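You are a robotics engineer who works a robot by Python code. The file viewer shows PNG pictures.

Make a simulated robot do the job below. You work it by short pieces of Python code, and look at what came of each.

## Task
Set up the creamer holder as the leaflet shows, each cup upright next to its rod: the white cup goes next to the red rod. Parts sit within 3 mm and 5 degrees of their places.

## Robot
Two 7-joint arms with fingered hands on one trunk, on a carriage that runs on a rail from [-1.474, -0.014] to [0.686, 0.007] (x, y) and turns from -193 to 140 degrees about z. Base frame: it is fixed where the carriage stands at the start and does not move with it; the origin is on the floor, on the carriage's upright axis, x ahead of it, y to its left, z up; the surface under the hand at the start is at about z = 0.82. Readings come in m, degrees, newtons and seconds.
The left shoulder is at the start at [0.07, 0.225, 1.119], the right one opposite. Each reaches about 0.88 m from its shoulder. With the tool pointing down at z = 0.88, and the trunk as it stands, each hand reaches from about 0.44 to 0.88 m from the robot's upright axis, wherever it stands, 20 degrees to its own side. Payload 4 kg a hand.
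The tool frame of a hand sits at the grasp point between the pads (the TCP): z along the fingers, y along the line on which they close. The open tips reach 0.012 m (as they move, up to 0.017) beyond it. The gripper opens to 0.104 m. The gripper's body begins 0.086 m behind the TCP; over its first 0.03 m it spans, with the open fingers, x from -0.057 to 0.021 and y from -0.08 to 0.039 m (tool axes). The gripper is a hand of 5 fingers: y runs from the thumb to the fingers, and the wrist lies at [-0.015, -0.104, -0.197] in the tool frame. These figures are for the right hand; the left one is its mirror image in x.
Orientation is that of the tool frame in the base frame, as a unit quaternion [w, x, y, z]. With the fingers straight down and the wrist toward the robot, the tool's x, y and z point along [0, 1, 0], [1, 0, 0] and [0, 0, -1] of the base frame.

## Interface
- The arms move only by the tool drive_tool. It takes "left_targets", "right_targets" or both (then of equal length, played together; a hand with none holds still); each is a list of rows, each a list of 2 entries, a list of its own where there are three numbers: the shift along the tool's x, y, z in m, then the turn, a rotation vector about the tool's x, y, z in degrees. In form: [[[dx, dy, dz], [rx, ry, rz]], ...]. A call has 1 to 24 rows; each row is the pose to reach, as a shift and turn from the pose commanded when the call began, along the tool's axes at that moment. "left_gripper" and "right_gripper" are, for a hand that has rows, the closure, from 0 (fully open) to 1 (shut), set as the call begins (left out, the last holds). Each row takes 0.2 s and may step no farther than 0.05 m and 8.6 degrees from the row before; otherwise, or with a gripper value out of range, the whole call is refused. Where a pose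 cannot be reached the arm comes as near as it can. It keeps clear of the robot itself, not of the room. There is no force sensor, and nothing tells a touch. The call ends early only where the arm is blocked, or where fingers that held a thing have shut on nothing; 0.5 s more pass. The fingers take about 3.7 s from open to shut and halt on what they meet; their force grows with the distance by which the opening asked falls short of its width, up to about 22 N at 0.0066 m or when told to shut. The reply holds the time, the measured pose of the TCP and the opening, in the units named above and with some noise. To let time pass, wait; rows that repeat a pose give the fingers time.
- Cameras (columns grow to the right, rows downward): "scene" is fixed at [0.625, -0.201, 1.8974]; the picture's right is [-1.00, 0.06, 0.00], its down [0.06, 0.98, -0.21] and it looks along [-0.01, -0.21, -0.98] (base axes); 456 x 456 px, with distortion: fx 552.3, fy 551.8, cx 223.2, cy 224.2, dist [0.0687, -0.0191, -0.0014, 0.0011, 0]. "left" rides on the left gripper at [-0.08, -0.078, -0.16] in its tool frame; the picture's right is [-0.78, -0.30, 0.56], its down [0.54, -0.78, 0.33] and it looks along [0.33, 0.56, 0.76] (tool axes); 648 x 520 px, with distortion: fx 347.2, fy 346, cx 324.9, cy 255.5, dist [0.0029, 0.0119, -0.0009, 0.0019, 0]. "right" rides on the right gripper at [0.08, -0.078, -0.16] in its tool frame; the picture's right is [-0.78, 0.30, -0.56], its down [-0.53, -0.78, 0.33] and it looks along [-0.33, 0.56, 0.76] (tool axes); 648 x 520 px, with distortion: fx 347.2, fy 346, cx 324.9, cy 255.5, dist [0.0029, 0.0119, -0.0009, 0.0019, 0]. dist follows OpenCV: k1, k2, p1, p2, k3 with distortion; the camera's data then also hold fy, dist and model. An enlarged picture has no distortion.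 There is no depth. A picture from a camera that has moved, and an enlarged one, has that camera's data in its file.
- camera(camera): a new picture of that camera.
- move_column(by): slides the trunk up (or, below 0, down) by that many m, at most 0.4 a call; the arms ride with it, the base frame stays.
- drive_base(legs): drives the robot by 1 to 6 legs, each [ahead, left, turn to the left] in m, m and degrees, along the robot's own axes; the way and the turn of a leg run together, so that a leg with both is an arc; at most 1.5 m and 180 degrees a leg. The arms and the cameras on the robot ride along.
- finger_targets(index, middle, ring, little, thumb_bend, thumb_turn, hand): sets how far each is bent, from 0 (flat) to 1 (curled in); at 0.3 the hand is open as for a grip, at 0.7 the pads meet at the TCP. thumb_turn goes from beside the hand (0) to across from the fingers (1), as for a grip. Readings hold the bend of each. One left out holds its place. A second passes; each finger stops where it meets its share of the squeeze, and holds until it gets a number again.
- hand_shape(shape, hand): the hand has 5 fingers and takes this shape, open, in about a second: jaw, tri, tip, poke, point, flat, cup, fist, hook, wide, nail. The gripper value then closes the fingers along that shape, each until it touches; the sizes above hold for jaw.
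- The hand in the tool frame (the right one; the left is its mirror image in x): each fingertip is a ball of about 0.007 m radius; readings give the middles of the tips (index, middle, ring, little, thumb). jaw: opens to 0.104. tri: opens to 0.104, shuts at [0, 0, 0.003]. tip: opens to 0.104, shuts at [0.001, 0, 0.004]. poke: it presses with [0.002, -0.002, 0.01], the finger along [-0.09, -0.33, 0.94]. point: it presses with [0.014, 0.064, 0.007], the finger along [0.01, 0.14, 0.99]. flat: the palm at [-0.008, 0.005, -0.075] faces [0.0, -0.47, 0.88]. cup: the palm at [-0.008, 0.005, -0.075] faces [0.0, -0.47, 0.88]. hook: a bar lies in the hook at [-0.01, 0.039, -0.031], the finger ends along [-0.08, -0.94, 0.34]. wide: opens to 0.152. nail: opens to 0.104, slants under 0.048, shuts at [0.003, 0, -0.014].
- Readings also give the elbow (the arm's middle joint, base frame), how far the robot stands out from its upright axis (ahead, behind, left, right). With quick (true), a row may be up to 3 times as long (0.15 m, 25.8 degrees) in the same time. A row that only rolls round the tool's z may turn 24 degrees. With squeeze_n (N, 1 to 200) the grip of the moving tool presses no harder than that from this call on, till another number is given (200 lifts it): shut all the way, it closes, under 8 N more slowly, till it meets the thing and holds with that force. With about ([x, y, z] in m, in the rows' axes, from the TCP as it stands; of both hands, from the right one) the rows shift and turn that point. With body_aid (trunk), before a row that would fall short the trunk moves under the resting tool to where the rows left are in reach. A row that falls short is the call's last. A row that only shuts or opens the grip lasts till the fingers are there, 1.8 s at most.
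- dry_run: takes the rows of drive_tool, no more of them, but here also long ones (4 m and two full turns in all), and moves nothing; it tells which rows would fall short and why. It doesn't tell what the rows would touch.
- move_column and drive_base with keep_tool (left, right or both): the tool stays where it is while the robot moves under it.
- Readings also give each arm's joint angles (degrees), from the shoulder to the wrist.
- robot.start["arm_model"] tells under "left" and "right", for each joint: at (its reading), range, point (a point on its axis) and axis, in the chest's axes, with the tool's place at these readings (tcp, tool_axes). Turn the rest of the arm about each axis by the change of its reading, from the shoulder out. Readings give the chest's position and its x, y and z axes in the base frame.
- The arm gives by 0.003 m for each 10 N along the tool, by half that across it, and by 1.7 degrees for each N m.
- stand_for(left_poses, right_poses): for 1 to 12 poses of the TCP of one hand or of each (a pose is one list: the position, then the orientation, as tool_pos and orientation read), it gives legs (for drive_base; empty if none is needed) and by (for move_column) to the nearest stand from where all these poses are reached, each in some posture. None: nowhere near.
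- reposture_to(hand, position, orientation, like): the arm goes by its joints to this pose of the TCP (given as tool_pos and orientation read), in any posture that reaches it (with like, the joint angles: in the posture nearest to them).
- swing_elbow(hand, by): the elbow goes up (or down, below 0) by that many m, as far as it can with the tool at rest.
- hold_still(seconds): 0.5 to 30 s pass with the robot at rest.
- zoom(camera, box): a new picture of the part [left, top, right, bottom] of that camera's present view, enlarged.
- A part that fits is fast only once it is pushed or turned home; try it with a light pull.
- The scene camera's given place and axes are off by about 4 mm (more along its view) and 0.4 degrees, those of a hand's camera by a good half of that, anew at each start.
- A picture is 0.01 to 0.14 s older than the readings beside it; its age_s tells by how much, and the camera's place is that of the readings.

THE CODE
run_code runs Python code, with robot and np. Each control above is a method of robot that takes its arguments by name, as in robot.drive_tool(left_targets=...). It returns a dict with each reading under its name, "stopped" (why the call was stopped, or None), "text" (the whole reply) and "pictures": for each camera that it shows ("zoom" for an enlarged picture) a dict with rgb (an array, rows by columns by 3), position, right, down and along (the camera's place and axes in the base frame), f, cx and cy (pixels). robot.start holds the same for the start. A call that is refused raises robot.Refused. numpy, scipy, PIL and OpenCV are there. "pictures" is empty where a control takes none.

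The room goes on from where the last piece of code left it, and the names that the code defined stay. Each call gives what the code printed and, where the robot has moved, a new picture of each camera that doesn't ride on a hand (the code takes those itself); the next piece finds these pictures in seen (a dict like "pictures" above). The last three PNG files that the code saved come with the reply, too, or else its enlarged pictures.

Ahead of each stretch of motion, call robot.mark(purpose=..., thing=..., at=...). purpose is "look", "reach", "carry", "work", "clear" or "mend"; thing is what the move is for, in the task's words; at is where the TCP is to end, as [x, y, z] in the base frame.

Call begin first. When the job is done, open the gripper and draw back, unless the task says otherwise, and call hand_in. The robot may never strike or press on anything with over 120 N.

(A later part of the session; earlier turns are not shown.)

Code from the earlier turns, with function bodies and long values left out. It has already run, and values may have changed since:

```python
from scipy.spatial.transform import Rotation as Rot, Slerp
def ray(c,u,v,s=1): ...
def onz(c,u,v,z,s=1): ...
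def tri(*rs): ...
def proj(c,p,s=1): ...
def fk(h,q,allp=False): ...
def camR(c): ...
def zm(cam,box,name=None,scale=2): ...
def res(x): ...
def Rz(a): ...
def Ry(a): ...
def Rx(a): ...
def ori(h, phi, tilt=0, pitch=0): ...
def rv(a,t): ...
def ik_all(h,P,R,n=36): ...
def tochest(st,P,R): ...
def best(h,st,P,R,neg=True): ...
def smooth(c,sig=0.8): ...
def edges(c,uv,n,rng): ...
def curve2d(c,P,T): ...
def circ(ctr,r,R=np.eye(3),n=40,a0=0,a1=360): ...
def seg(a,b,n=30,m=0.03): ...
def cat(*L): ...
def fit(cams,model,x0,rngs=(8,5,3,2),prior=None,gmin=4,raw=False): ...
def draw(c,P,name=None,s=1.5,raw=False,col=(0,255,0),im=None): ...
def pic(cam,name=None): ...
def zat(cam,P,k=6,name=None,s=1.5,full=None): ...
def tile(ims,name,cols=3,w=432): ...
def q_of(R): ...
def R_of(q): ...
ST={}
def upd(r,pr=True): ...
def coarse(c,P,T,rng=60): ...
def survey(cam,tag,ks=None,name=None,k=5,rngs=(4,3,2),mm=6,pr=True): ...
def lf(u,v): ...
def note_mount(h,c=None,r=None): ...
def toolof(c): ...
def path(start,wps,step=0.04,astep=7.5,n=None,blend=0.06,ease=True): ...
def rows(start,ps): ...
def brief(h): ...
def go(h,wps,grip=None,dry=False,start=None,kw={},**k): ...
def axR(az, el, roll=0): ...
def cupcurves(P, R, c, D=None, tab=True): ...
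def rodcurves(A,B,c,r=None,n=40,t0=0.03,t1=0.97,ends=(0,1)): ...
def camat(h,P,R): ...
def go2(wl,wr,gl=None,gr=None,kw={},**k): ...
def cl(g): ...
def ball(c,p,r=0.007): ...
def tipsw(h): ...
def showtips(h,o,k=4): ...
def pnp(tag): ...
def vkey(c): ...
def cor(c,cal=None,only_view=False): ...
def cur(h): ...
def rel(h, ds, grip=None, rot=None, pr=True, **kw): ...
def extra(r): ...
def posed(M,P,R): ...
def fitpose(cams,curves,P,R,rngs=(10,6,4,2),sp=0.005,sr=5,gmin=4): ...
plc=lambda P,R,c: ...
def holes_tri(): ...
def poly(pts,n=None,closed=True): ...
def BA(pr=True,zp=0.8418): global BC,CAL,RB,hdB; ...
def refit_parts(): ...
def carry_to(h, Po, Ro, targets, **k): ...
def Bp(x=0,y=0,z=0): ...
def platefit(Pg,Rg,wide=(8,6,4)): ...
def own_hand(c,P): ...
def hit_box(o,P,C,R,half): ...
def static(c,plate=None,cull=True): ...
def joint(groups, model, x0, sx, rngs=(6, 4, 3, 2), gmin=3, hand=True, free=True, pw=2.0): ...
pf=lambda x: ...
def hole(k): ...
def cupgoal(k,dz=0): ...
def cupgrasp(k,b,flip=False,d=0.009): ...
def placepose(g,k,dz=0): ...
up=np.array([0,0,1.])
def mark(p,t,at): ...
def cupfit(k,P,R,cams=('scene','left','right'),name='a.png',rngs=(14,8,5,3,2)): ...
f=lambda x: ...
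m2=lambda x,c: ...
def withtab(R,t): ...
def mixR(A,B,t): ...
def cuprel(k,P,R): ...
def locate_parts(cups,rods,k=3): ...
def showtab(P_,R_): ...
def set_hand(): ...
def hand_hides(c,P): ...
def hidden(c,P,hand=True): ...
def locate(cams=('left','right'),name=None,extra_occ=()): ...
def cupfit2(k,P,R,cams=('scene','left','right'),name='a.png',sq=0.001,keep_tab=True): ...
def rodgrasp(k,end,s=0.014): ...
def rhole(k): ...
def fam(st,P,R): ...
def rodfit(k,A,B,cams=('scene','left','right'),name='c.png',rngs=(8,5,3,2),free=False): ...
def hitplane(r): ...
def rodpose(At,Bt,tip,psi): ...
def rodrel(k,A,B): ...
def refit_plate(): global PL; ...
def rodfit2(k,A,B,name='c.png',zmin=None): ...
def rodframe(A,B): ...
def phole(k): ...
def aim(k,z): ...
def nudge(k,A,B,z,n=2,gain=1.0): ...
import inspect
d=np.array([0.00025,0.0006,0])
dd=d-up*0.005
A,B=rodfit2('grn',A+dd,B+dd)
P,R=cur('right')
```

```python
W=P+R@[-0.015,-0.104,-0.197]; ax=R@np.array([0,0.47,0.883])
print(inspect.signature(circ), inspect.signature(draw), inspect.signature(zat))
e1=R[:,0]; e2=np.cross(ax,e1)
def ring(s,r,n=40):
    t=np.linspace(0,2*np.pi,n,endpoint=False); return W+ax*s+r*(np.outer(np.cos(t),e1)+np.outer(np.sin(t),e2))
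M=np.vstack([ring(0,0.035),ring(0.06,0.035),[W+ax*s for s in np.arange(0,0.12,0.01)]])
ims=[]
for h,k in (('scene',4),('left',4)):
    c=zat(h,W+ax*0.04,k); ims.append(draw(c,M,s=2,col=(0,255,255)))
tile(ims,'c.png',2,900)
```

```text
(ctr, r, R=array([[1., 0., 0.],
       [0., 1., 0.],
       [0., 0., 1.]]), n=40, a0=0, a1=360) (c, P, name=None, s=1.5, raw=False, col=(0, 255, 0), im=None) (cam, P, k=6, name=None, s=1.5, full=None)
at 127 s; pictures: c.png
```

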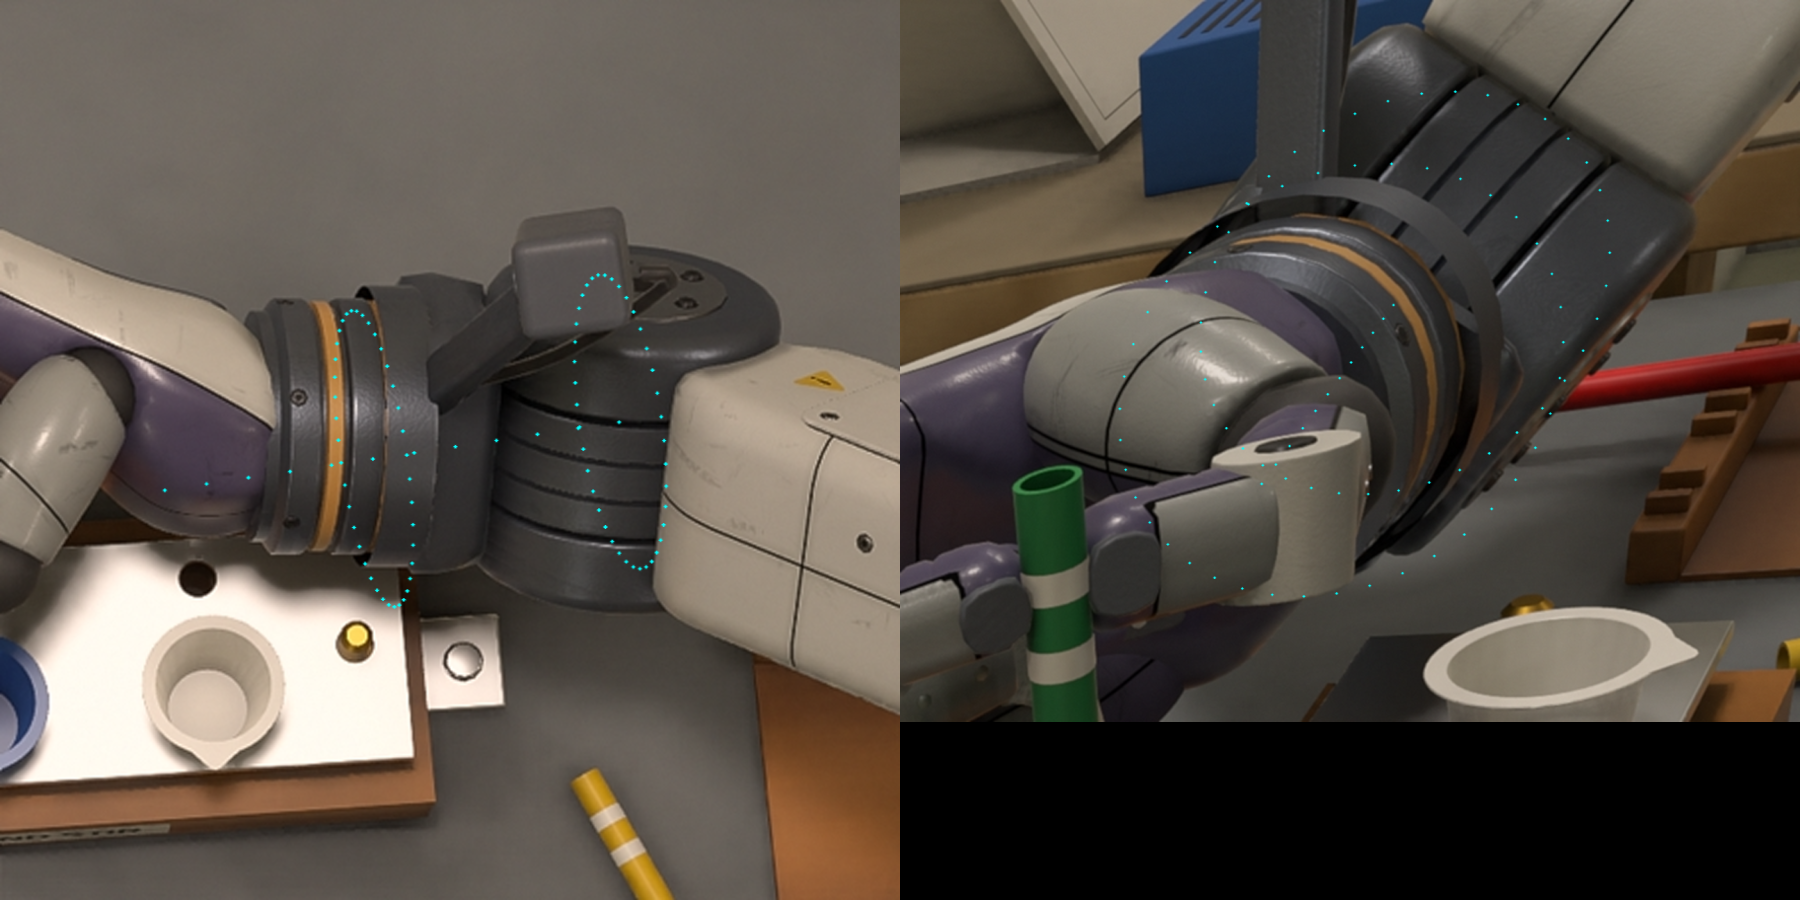

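```python
d=np.array([0.0002,0.0002,0])
rel('right',[d-up*0.003,d-up*0.007,d-up*0.010,d-up*0.0118],pr=False); print(ST['stopped'],ST['right_finger_gap'],ST['right_tool_pos'])
dd=d-up*0.0118; locate(('left',)); A,B=rodfit2('grn',A+dd,B+dd)
P,R=cur('right'); print('in hand',R.T@(A-P),R.T@(B-P))
```

```text
None 0.0022 [0.6842, -0.4272, 0.9242]
left [ 0.61  0.58 -0.02] [-0.11  0.03 -0.  ]; med 0.35 n 273
left [1.15 0.91 0.58] [-0.09 -0.01 -0.07]; med 0.18 n 415
med 0.33 n 149
med 0.36 n 167
tip [ -0.4239  -0.2763 -14.7718] top [-0.2904 -0.4483 97.228 ] tilt 0.11139619898147014
in hand [ 0.0172 -0.0026 -0.0061] [-0.0939 -0.0009 -0.0197]
at 128 s; pictures: scene, c.png
```

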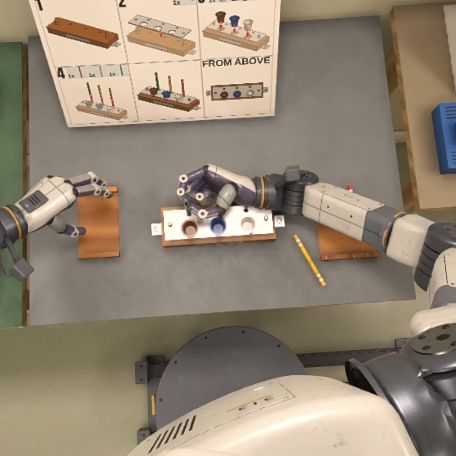

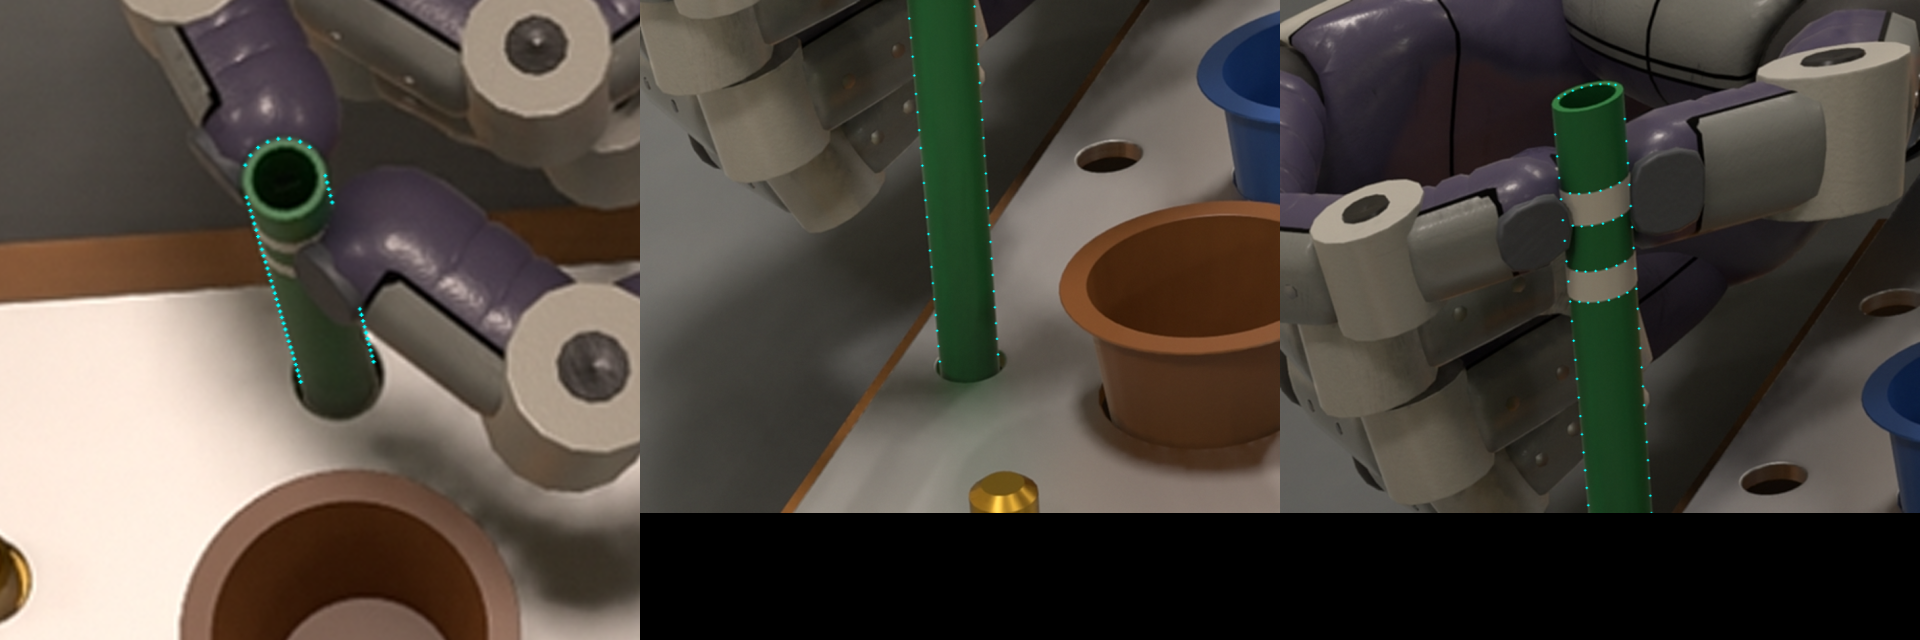

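```python
P,R=cur('right'); back=-R[:,2].copy(); back[2]=0; back/=np.linalg.norm(back)
mark('clear','green rod',P+back*0.02+up*0.03)
rel('right',[np.zeros(3)],grip=cl(0.021))
locate(('left',)); A,B=rodfit2('grn',A,B)
```

```text
right t 129.7 P [ 0.6827 -0.4267  0.9228] y [ 0.5748 -0.8181 -0.0167] z [0.8134 0.569  0.1208] gap 0.0213 q [16.1, 33.2, -56.4, 65.5, -7.7, 53.9, 131.8] chest z 1.3679 stopped None
tips [[0.003, 0.018, -0.0131], [-0.0077, -0.0035, -0.0472], [0.0023, -0.0196, -0.0149]]
left [ 0.54  0.63 -0.1 ] [-0.1   0.03 -0.  ]; med 0.37 n 272
left [1.09 0.93 0.52] [-0.1  -0.01 -0.07]; med 0.18 n 414
med 0.36 n 164
med 0.35 n 179
tip [ -0.2349   0.0769 -16.2376] top [-0.536  -0.16   95.7618] tilt 0.19600066448276246
at 130 s; pictures: scene, c.png
```

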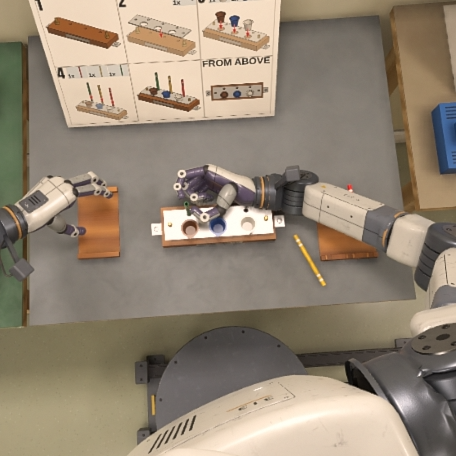

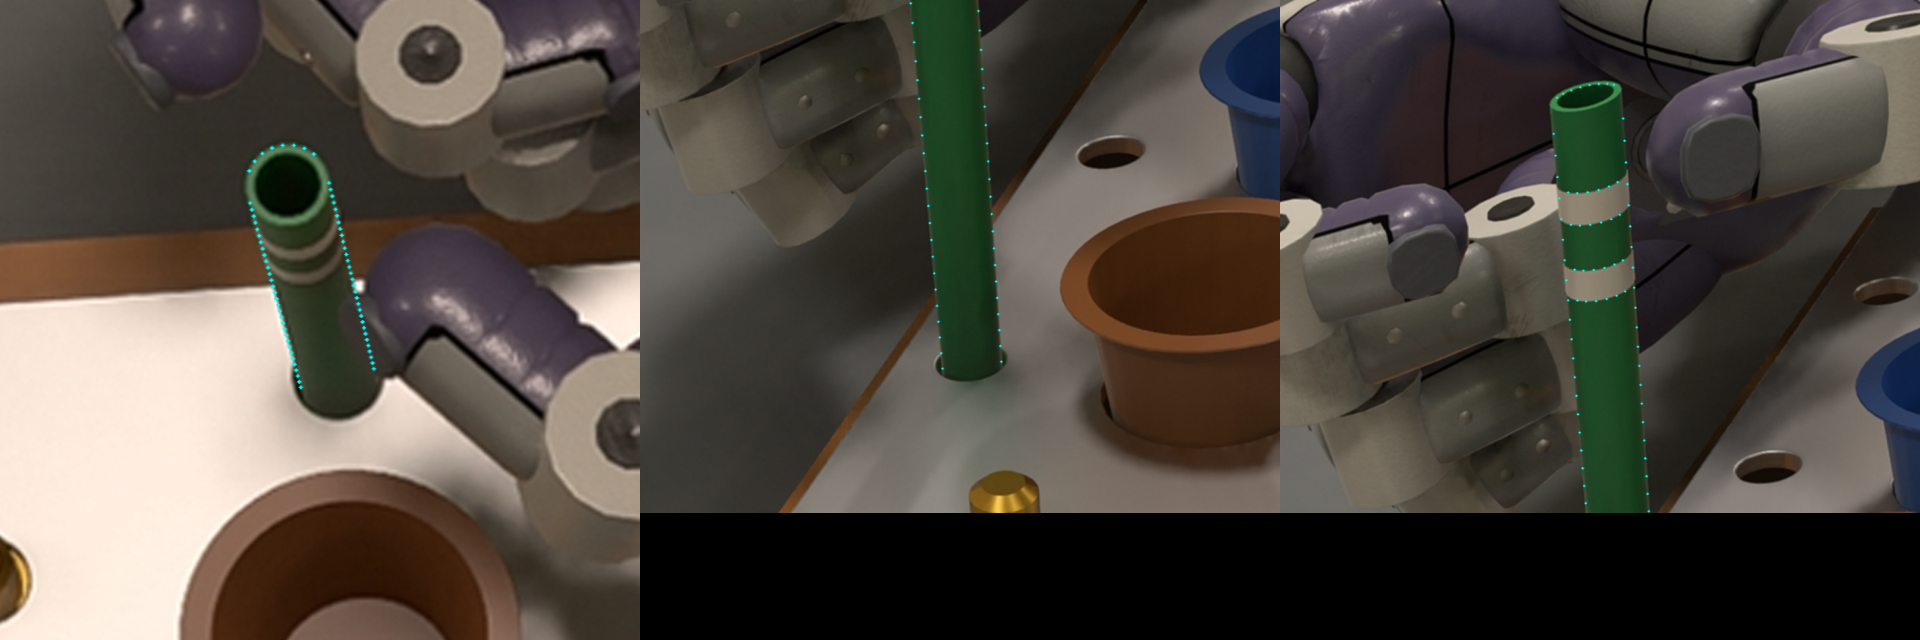

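```python
GA,GB=A.copy(),B.copy()
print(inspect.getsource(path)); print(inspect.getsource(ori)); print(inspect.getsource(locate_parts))
P,R=cur('right'); pc,Rg=rodgrasp('yel',1); print(pc,Rg)
Ph=pc-Rg@[0.003,-0.0008,0]; Ph[2]=0.8135+0.014
from scipy.spatial.transform import Slerp
def mixR(R0,R1,t): return Slerp([0,1],Rot.from_matrix([R0,R1]))(t).as_matrix()
wps=[(P+back*0.025+up*0.015,R,0.012),(np.array([0.60,-0.435,0.98]),mixR(R,Rg,0.15)),(np.array([0.49,-0.35,0.96]),mixR(R,Rg,0.7)),(Ph+up*0.04,Rg),(Ph,Rg,0.015)]
go('right',wps,dry=True)
for p,r in path((P,R),wps)[::2]: print(p, 'wrist',p+r@[-0.015,-0.104,-0.197],'cam',p+r@[0.08,-0.078,-0.16])
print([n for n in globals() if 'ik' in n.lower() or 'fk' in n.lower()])
```

```text
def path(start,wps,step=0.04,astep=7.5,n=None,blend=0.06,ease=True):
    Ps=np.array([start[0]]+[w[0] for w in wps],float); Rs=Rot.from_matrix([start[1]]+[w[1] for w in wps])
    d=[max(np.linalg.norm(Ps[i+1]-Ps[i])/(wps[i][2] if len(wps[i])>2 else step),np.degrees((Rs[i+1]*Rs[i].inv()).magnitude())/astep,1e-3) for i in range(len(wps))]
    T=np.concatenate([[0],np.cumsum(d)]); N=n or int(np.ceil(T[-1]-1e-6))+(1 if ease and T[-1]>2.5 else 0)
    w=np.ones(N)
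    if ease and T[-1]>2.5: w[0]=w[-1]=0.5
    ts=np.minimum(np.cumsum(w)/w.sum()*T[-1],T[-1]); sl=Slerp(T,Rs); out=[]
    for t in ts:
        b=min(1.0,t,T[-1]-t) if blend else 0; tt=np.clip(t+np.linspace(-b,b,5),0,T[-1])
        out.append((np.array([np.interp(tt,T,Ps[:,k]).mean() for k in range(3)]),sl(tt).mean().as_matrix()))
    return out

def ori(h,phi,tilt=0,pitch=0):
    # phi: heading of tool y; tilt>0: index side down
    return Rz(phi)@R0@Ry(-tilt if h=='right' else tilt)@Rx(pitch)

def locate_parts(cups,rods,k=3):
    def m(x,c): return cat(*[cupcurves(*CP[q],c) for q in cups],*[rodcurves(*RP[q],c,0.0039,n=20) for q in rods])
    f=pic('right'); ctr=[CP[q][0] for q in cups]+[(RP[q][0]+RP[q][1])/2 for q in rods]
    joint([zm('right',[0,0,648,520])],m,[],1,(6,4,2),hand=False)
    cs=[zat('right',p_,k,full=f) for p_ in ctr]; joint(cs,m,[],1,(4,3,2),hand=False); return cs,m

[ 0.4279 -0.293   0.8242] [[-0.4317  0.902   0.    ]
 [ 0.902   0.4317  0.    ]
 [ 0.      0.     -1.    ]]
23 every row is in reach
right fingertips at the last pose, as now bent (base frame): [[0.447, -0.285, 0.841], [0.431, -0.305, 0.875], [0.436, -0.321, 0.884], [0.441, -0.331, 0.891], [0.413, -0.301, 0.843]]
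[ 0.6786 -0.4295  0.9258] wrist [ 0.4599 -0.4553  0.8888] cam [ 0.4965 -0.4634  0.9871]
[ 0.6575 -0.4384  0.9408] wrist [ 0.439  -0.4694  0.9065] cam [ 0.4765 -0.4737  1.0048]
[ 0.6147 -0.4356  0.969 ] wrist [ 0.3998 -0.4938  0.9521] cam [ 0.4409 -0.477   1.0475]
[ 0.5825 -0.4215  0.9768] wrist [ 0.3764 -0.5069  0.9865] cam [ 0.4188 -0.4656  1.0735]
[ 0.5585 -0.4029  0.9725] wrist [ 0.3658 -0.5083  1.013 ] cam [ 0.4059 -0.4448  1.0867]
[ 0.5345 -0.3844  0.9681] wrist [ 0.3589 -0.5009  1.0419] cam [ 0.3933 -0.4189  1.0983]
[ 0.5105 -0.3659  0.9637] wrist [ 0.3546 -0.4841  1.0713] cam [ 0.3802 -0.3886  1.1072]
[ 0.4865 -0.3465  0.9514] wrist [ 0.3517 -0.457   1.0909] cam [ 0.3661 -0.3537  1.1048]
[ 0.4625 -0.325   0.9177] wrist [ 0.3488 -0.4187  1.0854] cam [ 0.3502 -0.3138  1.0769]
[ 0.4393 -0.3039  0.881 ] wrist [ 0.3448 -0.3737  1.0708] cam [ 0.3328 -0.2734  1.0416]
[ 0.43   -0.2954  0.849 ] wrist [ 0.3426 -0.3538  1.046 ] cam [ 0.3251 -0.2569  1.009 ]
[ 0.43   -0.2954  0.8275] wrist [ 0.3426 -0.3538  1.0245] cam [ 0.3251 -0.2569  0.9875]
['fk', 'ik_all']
at 130 s; pictures: scene
```

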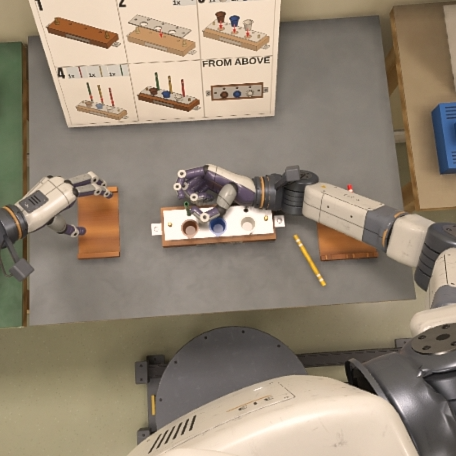

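```python
mark('reach','yellow rod',Ph-up*0.014)
go('right',wps)
cs,m=locate_parts([],['yel','red'],2)
print(tipsw('right'))
pic('right','a.png'); zat('scene',pc,5,'b.png');
```

```text
right t 134.7 P [ 0.4324 -0.2958  0.8267] y [ 0.9017  0.4323 -0.0002] z [-0.0019  0.0035 -1.    ] gap 0.0213 q [12.7, 71.4, -71.9, 109.9, -86.4, 30.4, 96.4] chest z 1.3679 stopped None
right [-0.6   0.29  0.4 ] [-0.   -0.1   0.03]; med 0.25 n 35
right [-0.73  0.07 -0.4 ] [-0.02 -0.04 -0.04]; med 0.35 n 63
[[ 0.4465 -0.2849  0.8396]
 [ 0.4318 -0.304   0.8736]
 [ 0.4354 -0.3204  0.8815]
 [ 0.4398 -0.332   0.8878]
 [ 0.4129 -0.3019  0.8414]]
at 135 s; pictures: scene, a.png, b.png
```

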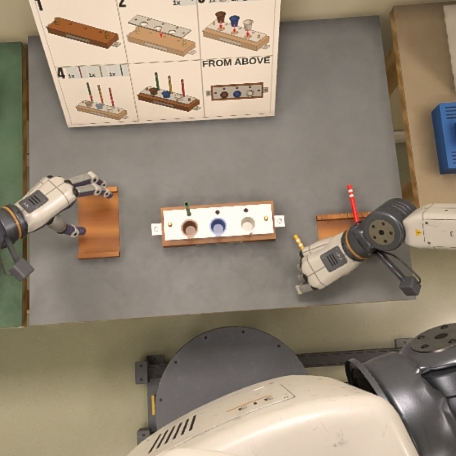

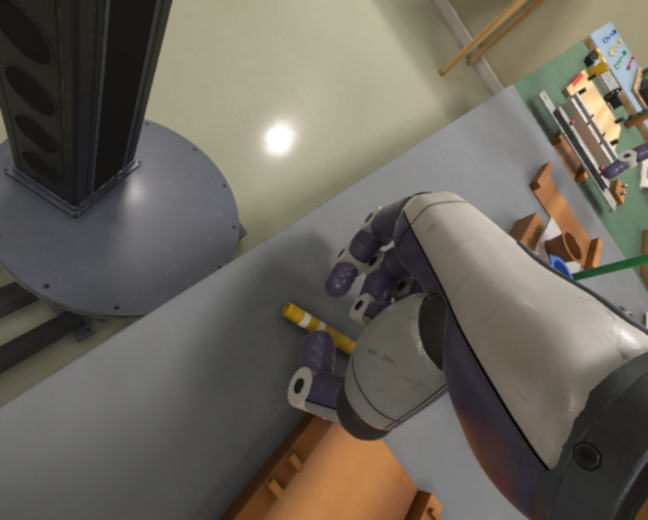

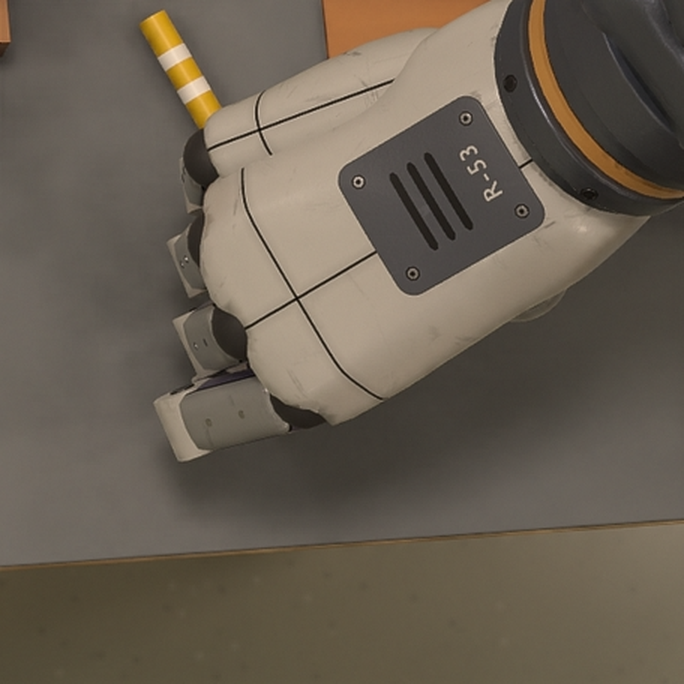

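```python
P,R=cur('right'); t=tipsw('right'); mid=(t[0]+t[4])/2; d=pc-mid; d[2]=0; dz=0.8137-P[2]; print(P,d,dz)
rel('right',[d+up*dz*0.45,d+up*dz*0.8,d+up*dz])
cs,m=locate_parts([],['yel'],2); t=tipsw('right'); print(t[[0,4]], cur('right')[0])
c=zat('right',pc,4); draw(c,np.concatenate([ball(c,t[0]),ball(c,t[4],.008),m([],cor(c))[0]]),'a.png',s=1.5);
```

```text
[ 0.4315 -0.2954  0.8265] [-0.0018  0.0004  0.    ] -0.012776162017578696
right t 135.5 P [ 0.4306 -0.2947  0.8162] y [0.9022 0.4314 0.0004] z [-0.002   0.0053 -1.    ] gap 0.0213 q [12.0, 70.2, -72.1, 107.9, -85.6, 30.0, 94.5] chest z 1.3679 stopped None
tips [[0.003, 0.018, -0.0131], [-0.0077, -0.0035, -0.0472], [0.0023, -0.0196, -0.0149]]
right [-0.59  0.15 -0.96] [-0.06  0.   -0.03]; med 0.36 n 37
right [0.29 0.95 0.39] [-0.02  0.   -0.12]; med 0.19 n 35
[[ 0.4455 -0.2853  0.8288]
 [ 0.4119 -0.3022  0.8307]] [ 0.4306 -0.2958  0.8157]
at 136 s; pictures: scene, a.png
```

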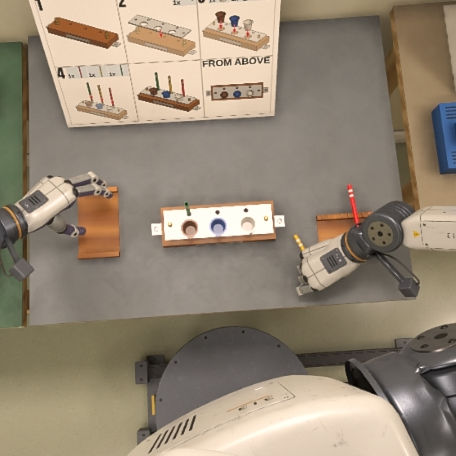

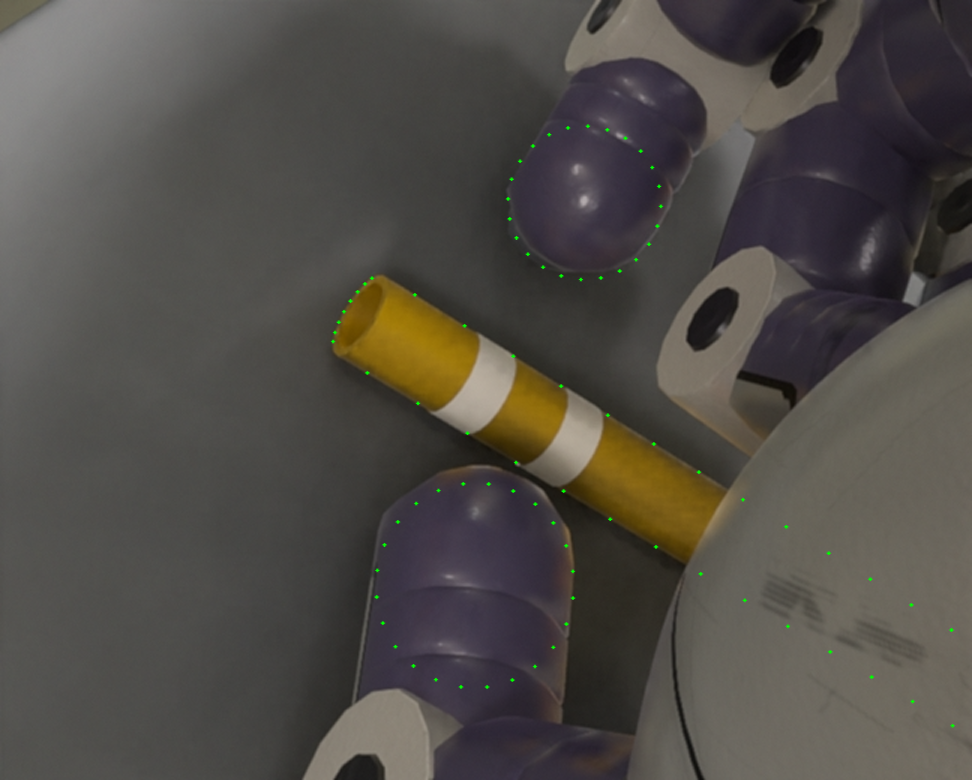

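```python
rel('right',[np.zeros(3)],grip=1.0,squeeze_n=5)
print(ST['right_finger_gap'],ST['right_bend'])
c=zat('right',pc,4,'a.png')
```

```text
right t 137.3 P [ 0.4307 -0.2948  0.8163] y [0.9022 0.4314 0.0001] z [-0.0021  0.0046 -1.    ] gap 0.0014 q [12.0, 70.2, -72.1, 107.9, -85.6, 30.0, 94.6] chest z 1.3679 stopped None
tips [[0.0043, 0.0058, -0.0131], [-0.008, -0.0046, -0.0521], [0.0017, -0.0124, -0.0157]]
0.0014 [0.75, 0.97, 0.98, 0.99, 0.5, 1.0]
at 137 s; pictures: scene, a.png
```

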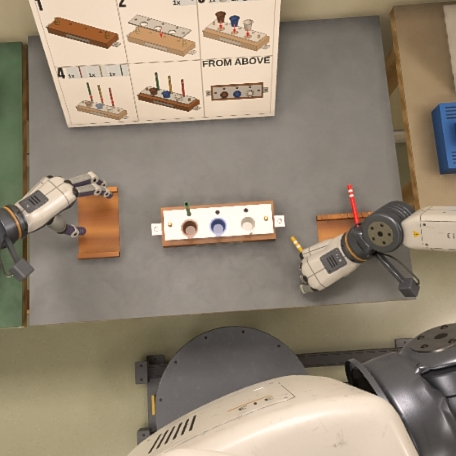

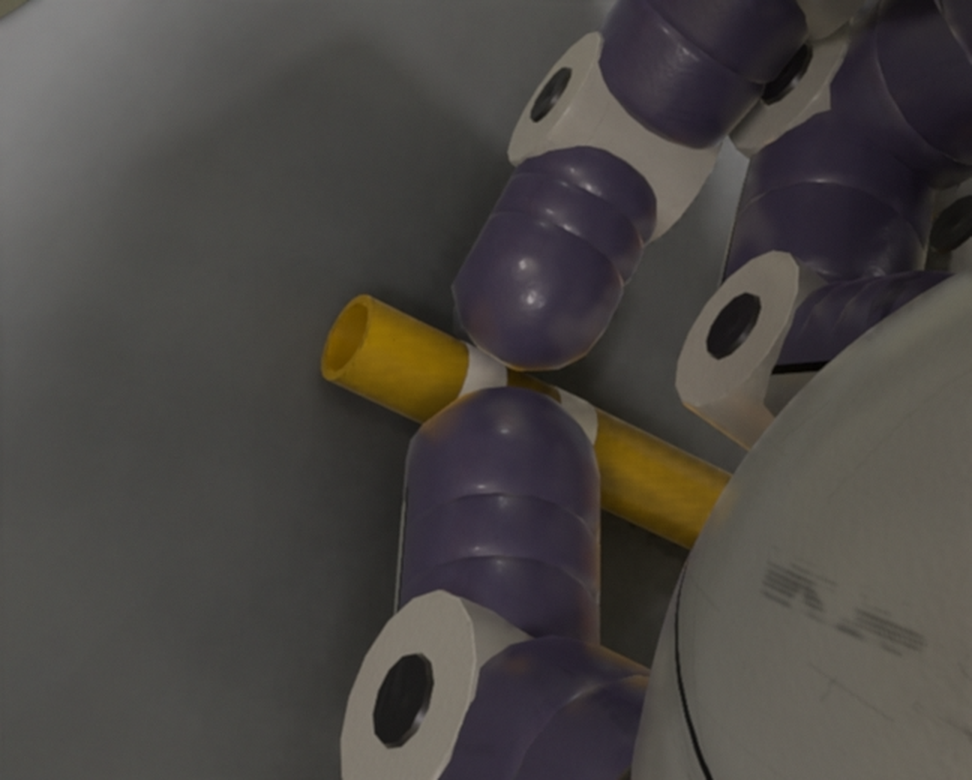

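```python
At0,Bt0=np.array([0.0172,-0.0026,-0.0061]),np.array([-0.0939,-0.0009,-0.0197])
Pg,_=rodpose(At0,Bt0,aim('yel',-0.012),40)
mark('carry','yellow rod',Pg)
rel('right',[up*z for z in (0.004,0.012,0.020,0.030,0.040)])
P,R=cur('right')
ims=[]
pic('right','a.png'); zat('scene',P+R@[-0.05,0,0],5,'b.png');
```

```text
right t 138.7 P [ 0.4297 -0.2946  0.855 ] y [0.9021 0.4316 0.    ] z [-0.0017  0.0036 -1.    ] gap 0.0013 q [13.1, 75.4, -71.1, 115.1, -87.4, 30.9, 99.5] chest z 1.3679 stopped None
tips [[0.0043, 0.0058, -0.0131], [-0.0076, -0.0028, -0.0564], [0.0017, -0.0124, -0.0157]]
at 139 s; pictures: scene, a.png, b.png
```

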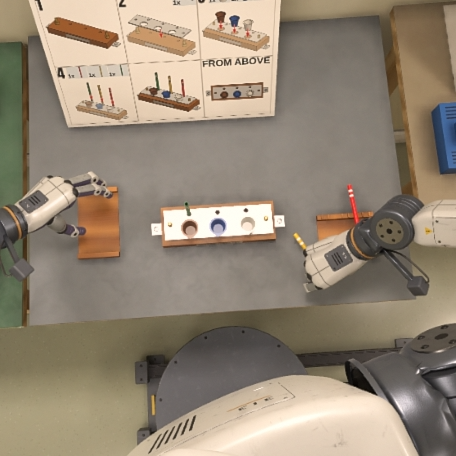

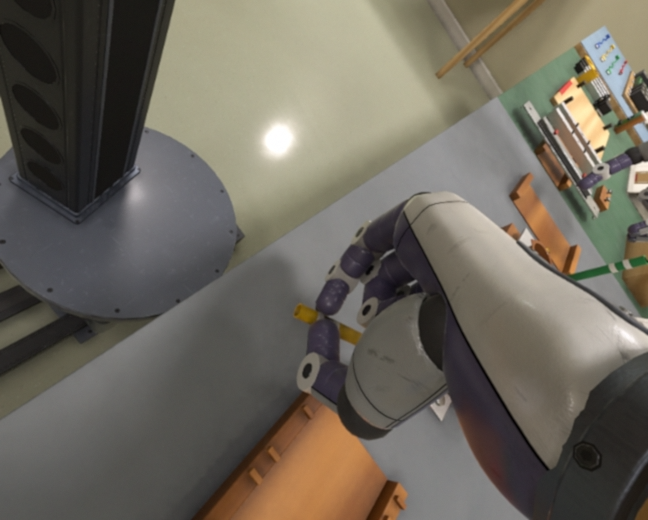

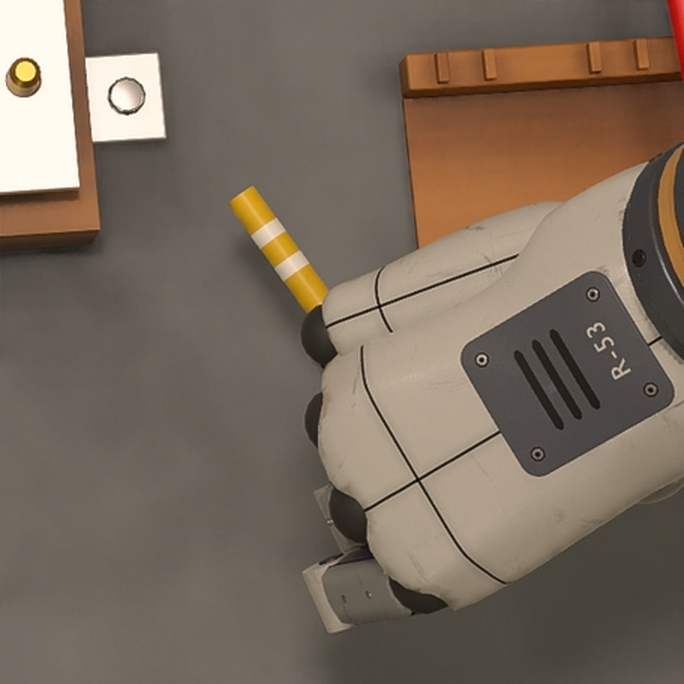

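```python
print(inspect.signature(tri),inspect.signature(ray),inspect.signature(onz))
cS=zat('scene',P+R@[-0.05,0,0],5); cR=zat('right',P+R@[0.0,0,-0.008],4,'a.png'); cL=zat('left',P+R@[-0.08,0.01,0],5,'b.png'); print(cS['rgb'].shape)
```

```text
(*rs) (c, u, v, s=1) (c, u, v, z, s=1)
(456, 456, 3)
at 139 s; pictures: a.png, b.png
```

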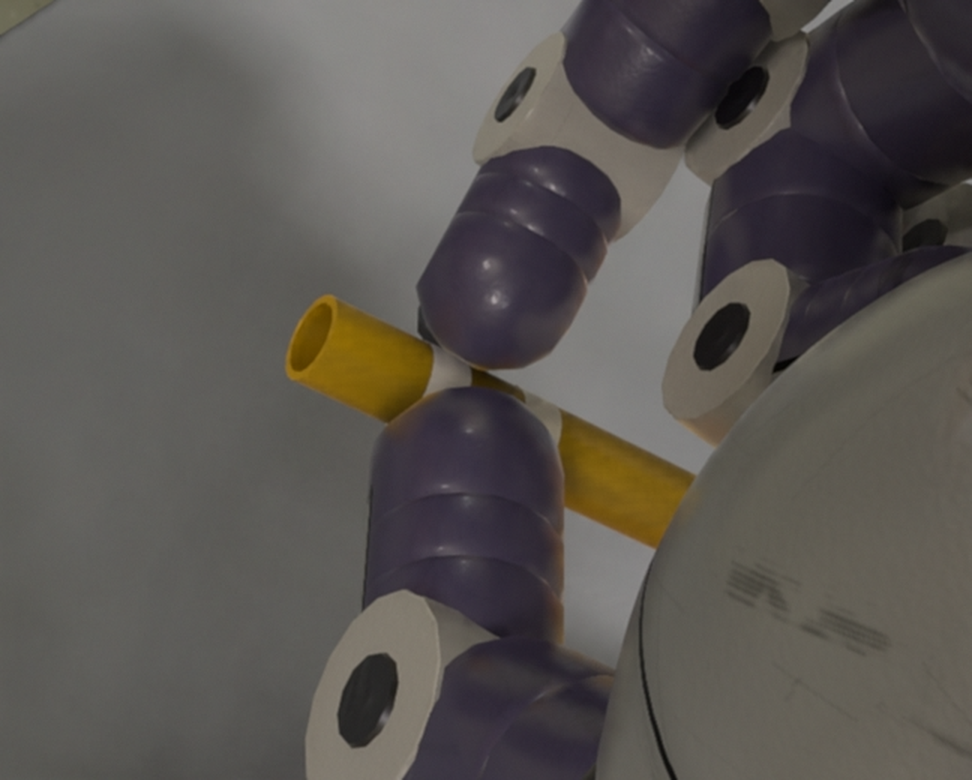

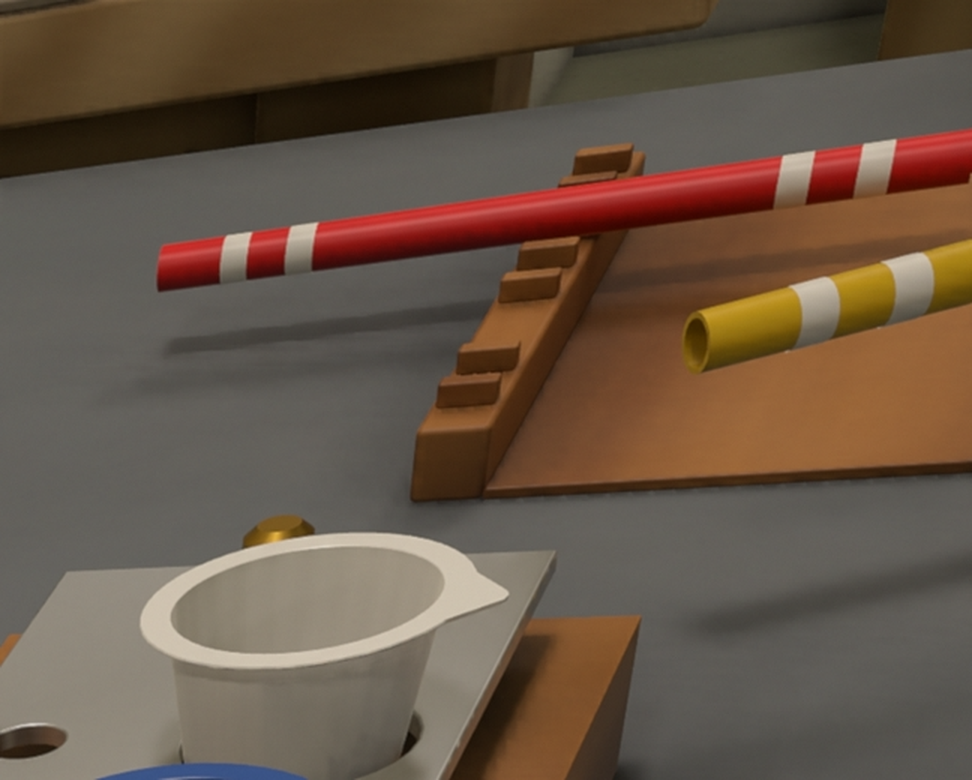

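```python
r_=tri(ray(cor(cS),243,194,1.5),ray(cor(cL),695,342,1.5)); print(r_)
B=np.array(r_[0] if isinstance(r_,tuple) else r_)
A=onz(cor(cR),310,338,P[2]+0.008,1.5); print(A,B,np.linalg.norm(A-B))
At,Bt=R.T@(A-P),R.T@(B-P); print(At,Bt)
psi=40
Ph,Rh=rodpose(At,Bt,aim('yel',0.024),psi); print(Ph,Rh)
wps=[(np.array([0.46,-0.325,0.93]),mixR(R,Rh,0.2)),(np.array([0.57,-0.425,0.995]),mixR(R,Rh,0.8)),(Ph+up*0.018,Rh),(Ph,Rh,0.012)]
go('right',wps+[(Ph-up*0.036,Rh)],dry=True)
for p,r in path((P,R),wps,astep=6)[::2]: print(p, 'tip',p+r@Bt,'wrist',p+r@[-0.015,-0.104,-0.197])
Pq,Rq=rodpose(At0,Bt0,aim('yel',-0.012),psi); go('right',wps+[(Pq,Rq)],dry=True)
```

```text
(array([ 0.475 , -0.3772,  0.8641]), [0.3, 0.3])
[ 0.4182 -0.2808  0.863 ] [ 0.475  -0.3772  0.8641] 0.11185775581246618
[ 0.0174 -0.0044 -0.0079] [-0.094   0.0052 -0.0095]
[ 0.6279 -0.4266  0.9601] [[ 0.0446  0.6409  0.7664]
 [-0.075  -0.7628  0.6423]
 [ 0.9962 -0.0861  0.0141]]
19 every row is in reach
right fingertips at the last pose, as now bent (base frame): [[0.623, -0.439, 0.929], [0.583, -0.46, 0.917], [0.575, -0.462, 0.9], [0.57, -0.463, 0.888], [0.609, -0.427, 0.928]]
[ 0.4336 -0.2985  0.8646] tip [ 0.4765 -0.3826  0.8705] wrist [ 0.3434 -0.3635  1.0582]
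[ 0.4492 -0.3141  0.9031] tip [ 0.4825 -0.4023  0.8953] wrist [ 0.3451 -0.4002  1.0809]
[ 0.4658 -0.3302  0.9322] tip [ 0.4897 -0.4191  0.9101] wrist [ 0.3463 -0.4327  1.0905]
[ 0.4845 -0.3473  0.9445] tip [ 0.4995 -0.4332  0.9079] wrist [ 0.3486 -0.4608  1.0804]
[ 0.5033 -0.3644  0.9556] tip [ 0.5104 -0.4441  0.9051] wrist [ 0.3508 -0.4831  1.0674]
[ 0.5222 -0.3815  0.9667] tip [ 0.5225 -0.4519  0.9035] wrist [ 0.3535 -0.4994  1.0534]
[ 0.541  -0.3986  0.9779] tip [ 0.5362 -0.4569  0.9035] wrist [ 0.3574 -0.5096  1.0397]
[ 0.5598 -0.4157  0.989 ] tip [ 0.5517 -0.4597  0.9056] wrist [ 0.363  -0.5141  1.0272]
[ 0.5838 -0.4252  0.9908] tip [ 0.5741 -0.4534  0.901 ] wrist [ 0.3762 -0.5057  1.0077]
[ 0.6133 -0.4262  0.9823] tip [ 0.6042 -0.4376  0.8888] wrist [ 0.3978 -0.4846  0.9811]
[ 0.6279 -0.4266  0.966 ] tip [ 0.6197 -0.4297  0.8718] wrist [ 0.4096 -0.4727  0.9572]
19 every row is in reach
right fingertips at the last pose, as now bent (base frame): [[0.622, -0.439, 0.929], [0.584, -0.459, 0.912], [0.578, -0.461, 0.894], [0.575, -0.462, 0.882], [0.609, -0.426, 0.927]]
at 139 s; pictures: scene
```

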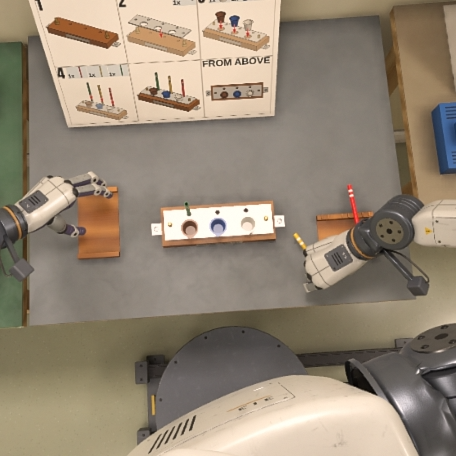

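```python
Ph,Rh=rodpose(At,Bt,aim('yel',0.033),psi)
wps=[(np.array([0.46,-0.325,0.93]),mixR(R,Rh,0.2)),(np.array([0.57,-0.425,0.995]),mixR(R,Rh,0.8)),(Ph+up*0.012+[0,-0.002,0],Rh),(Ph,Rh,0.012)]
go('right',wps,astep=6)
P,R=cur('right'); A,B=P+R@At,P+R@Bt
locate(('left',))
cS=zat('scene',(A+B)/2,6); cL=zat('left',(A+B)/2,2.5)
tile([draw(cS,np.array([A,B]),s=2),draw(cL,np.array([A,B]),s=1.5)],'c.png',2,912);
```

```text
right t 143.3 P [ 0.6295 -0.4273  0.9711] y [ 0.6409 -0.7632 -0.0827] z [0.7664 0.6422 0.0135] gap 0.0015 q [17.9, 48.4, -58.6, 81.4, -11.5, 48.7, 141.3] chest z 1.3679 stopped None
left [0.64 0.57 0.02] [-0.12  0.03 -0.  ]; med 0.33 n 273
left [1.01 0.83 0.55] [-0.11  0.01 -0.08]; med 0.15 n 408
at 143 s; pictures: scene, c.png
```

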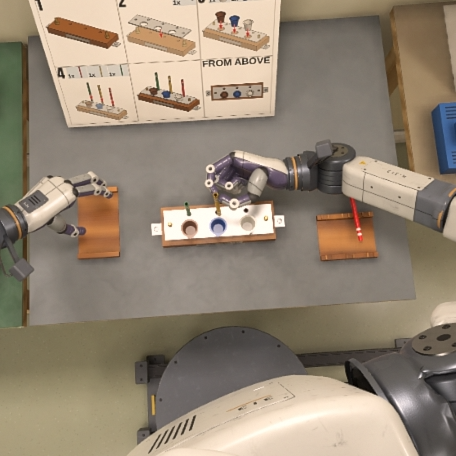

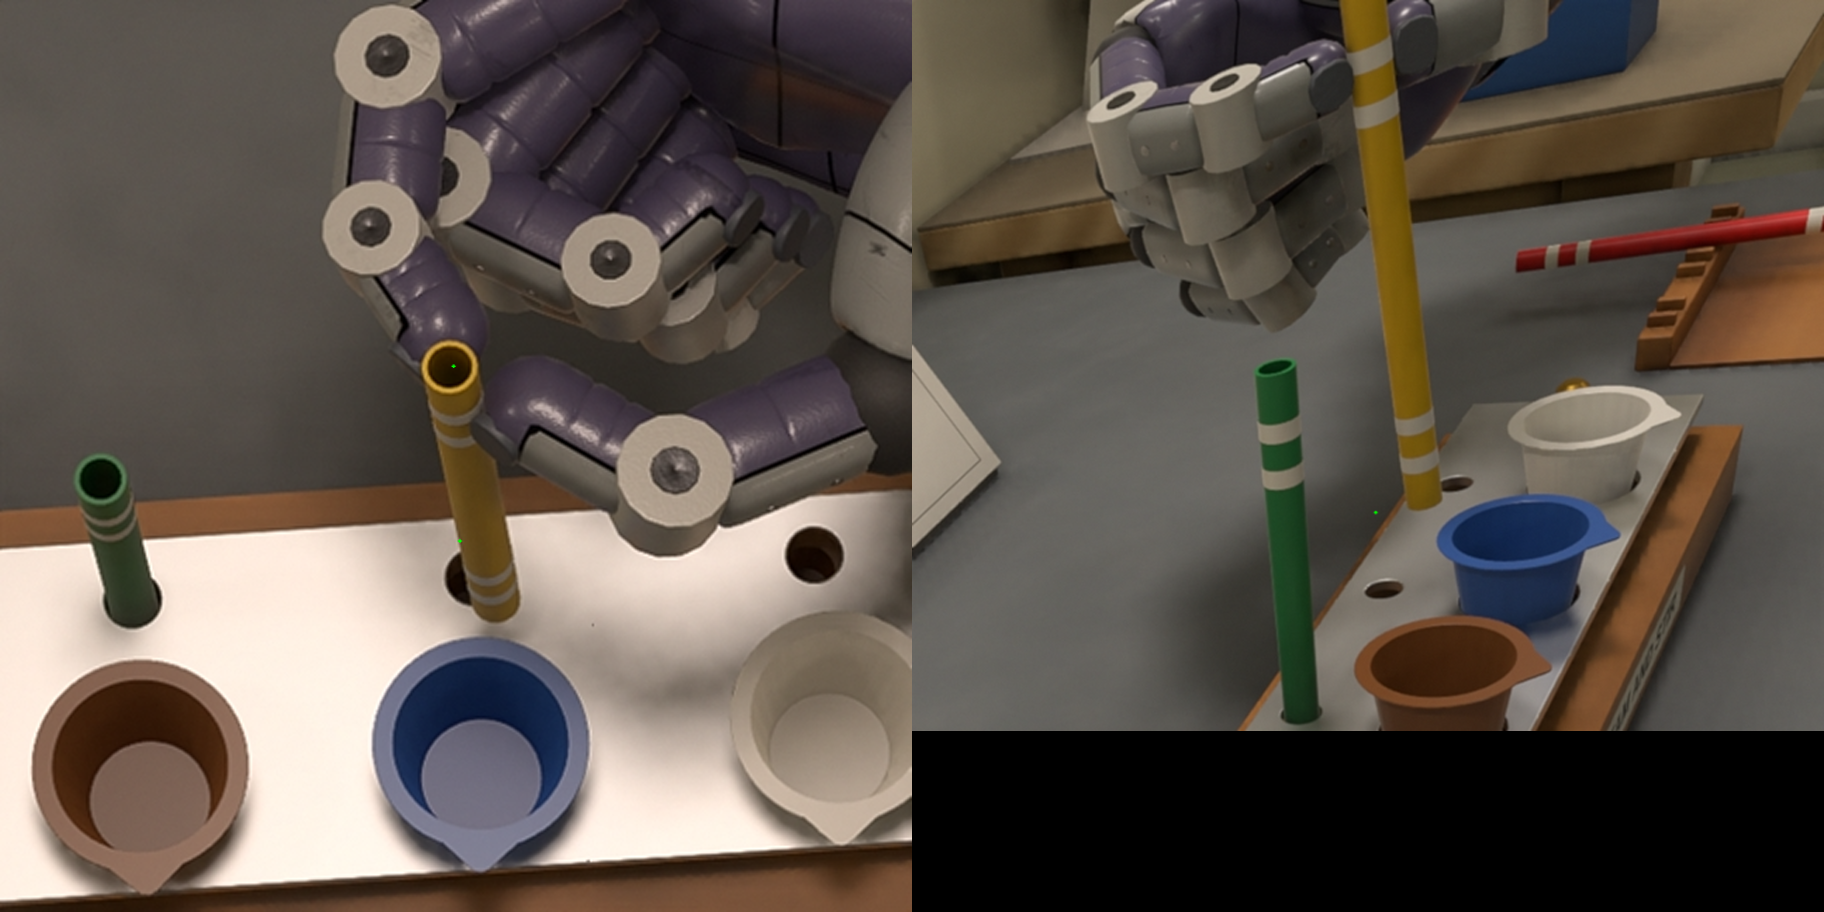

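```python
sL=1.5*912/972
B=tri(ray(cor(cS),495,597,2),ray(cor(cL),1424-912,502,sL))[0]; A=B+(A+[0.0006,0,0]-B)/np.linalg.norm(A-B)*0.112
A,B=rodfit2('yel',A,B); P,R=cur('right'); print(R.T@(A-P),R.T@(B-P))
```

```text
med 0.21 n 220
med 0.37 n 206
tip [-3.627   8.5849 34.9239] top [  2.1686  -0.9279 146.3686] tilt 5.707966309848634
[ 0.017  -0.0037 -0.0074] [-0.095  -0.0055 -0.0074]
at 143 s; pictures: c.png
```

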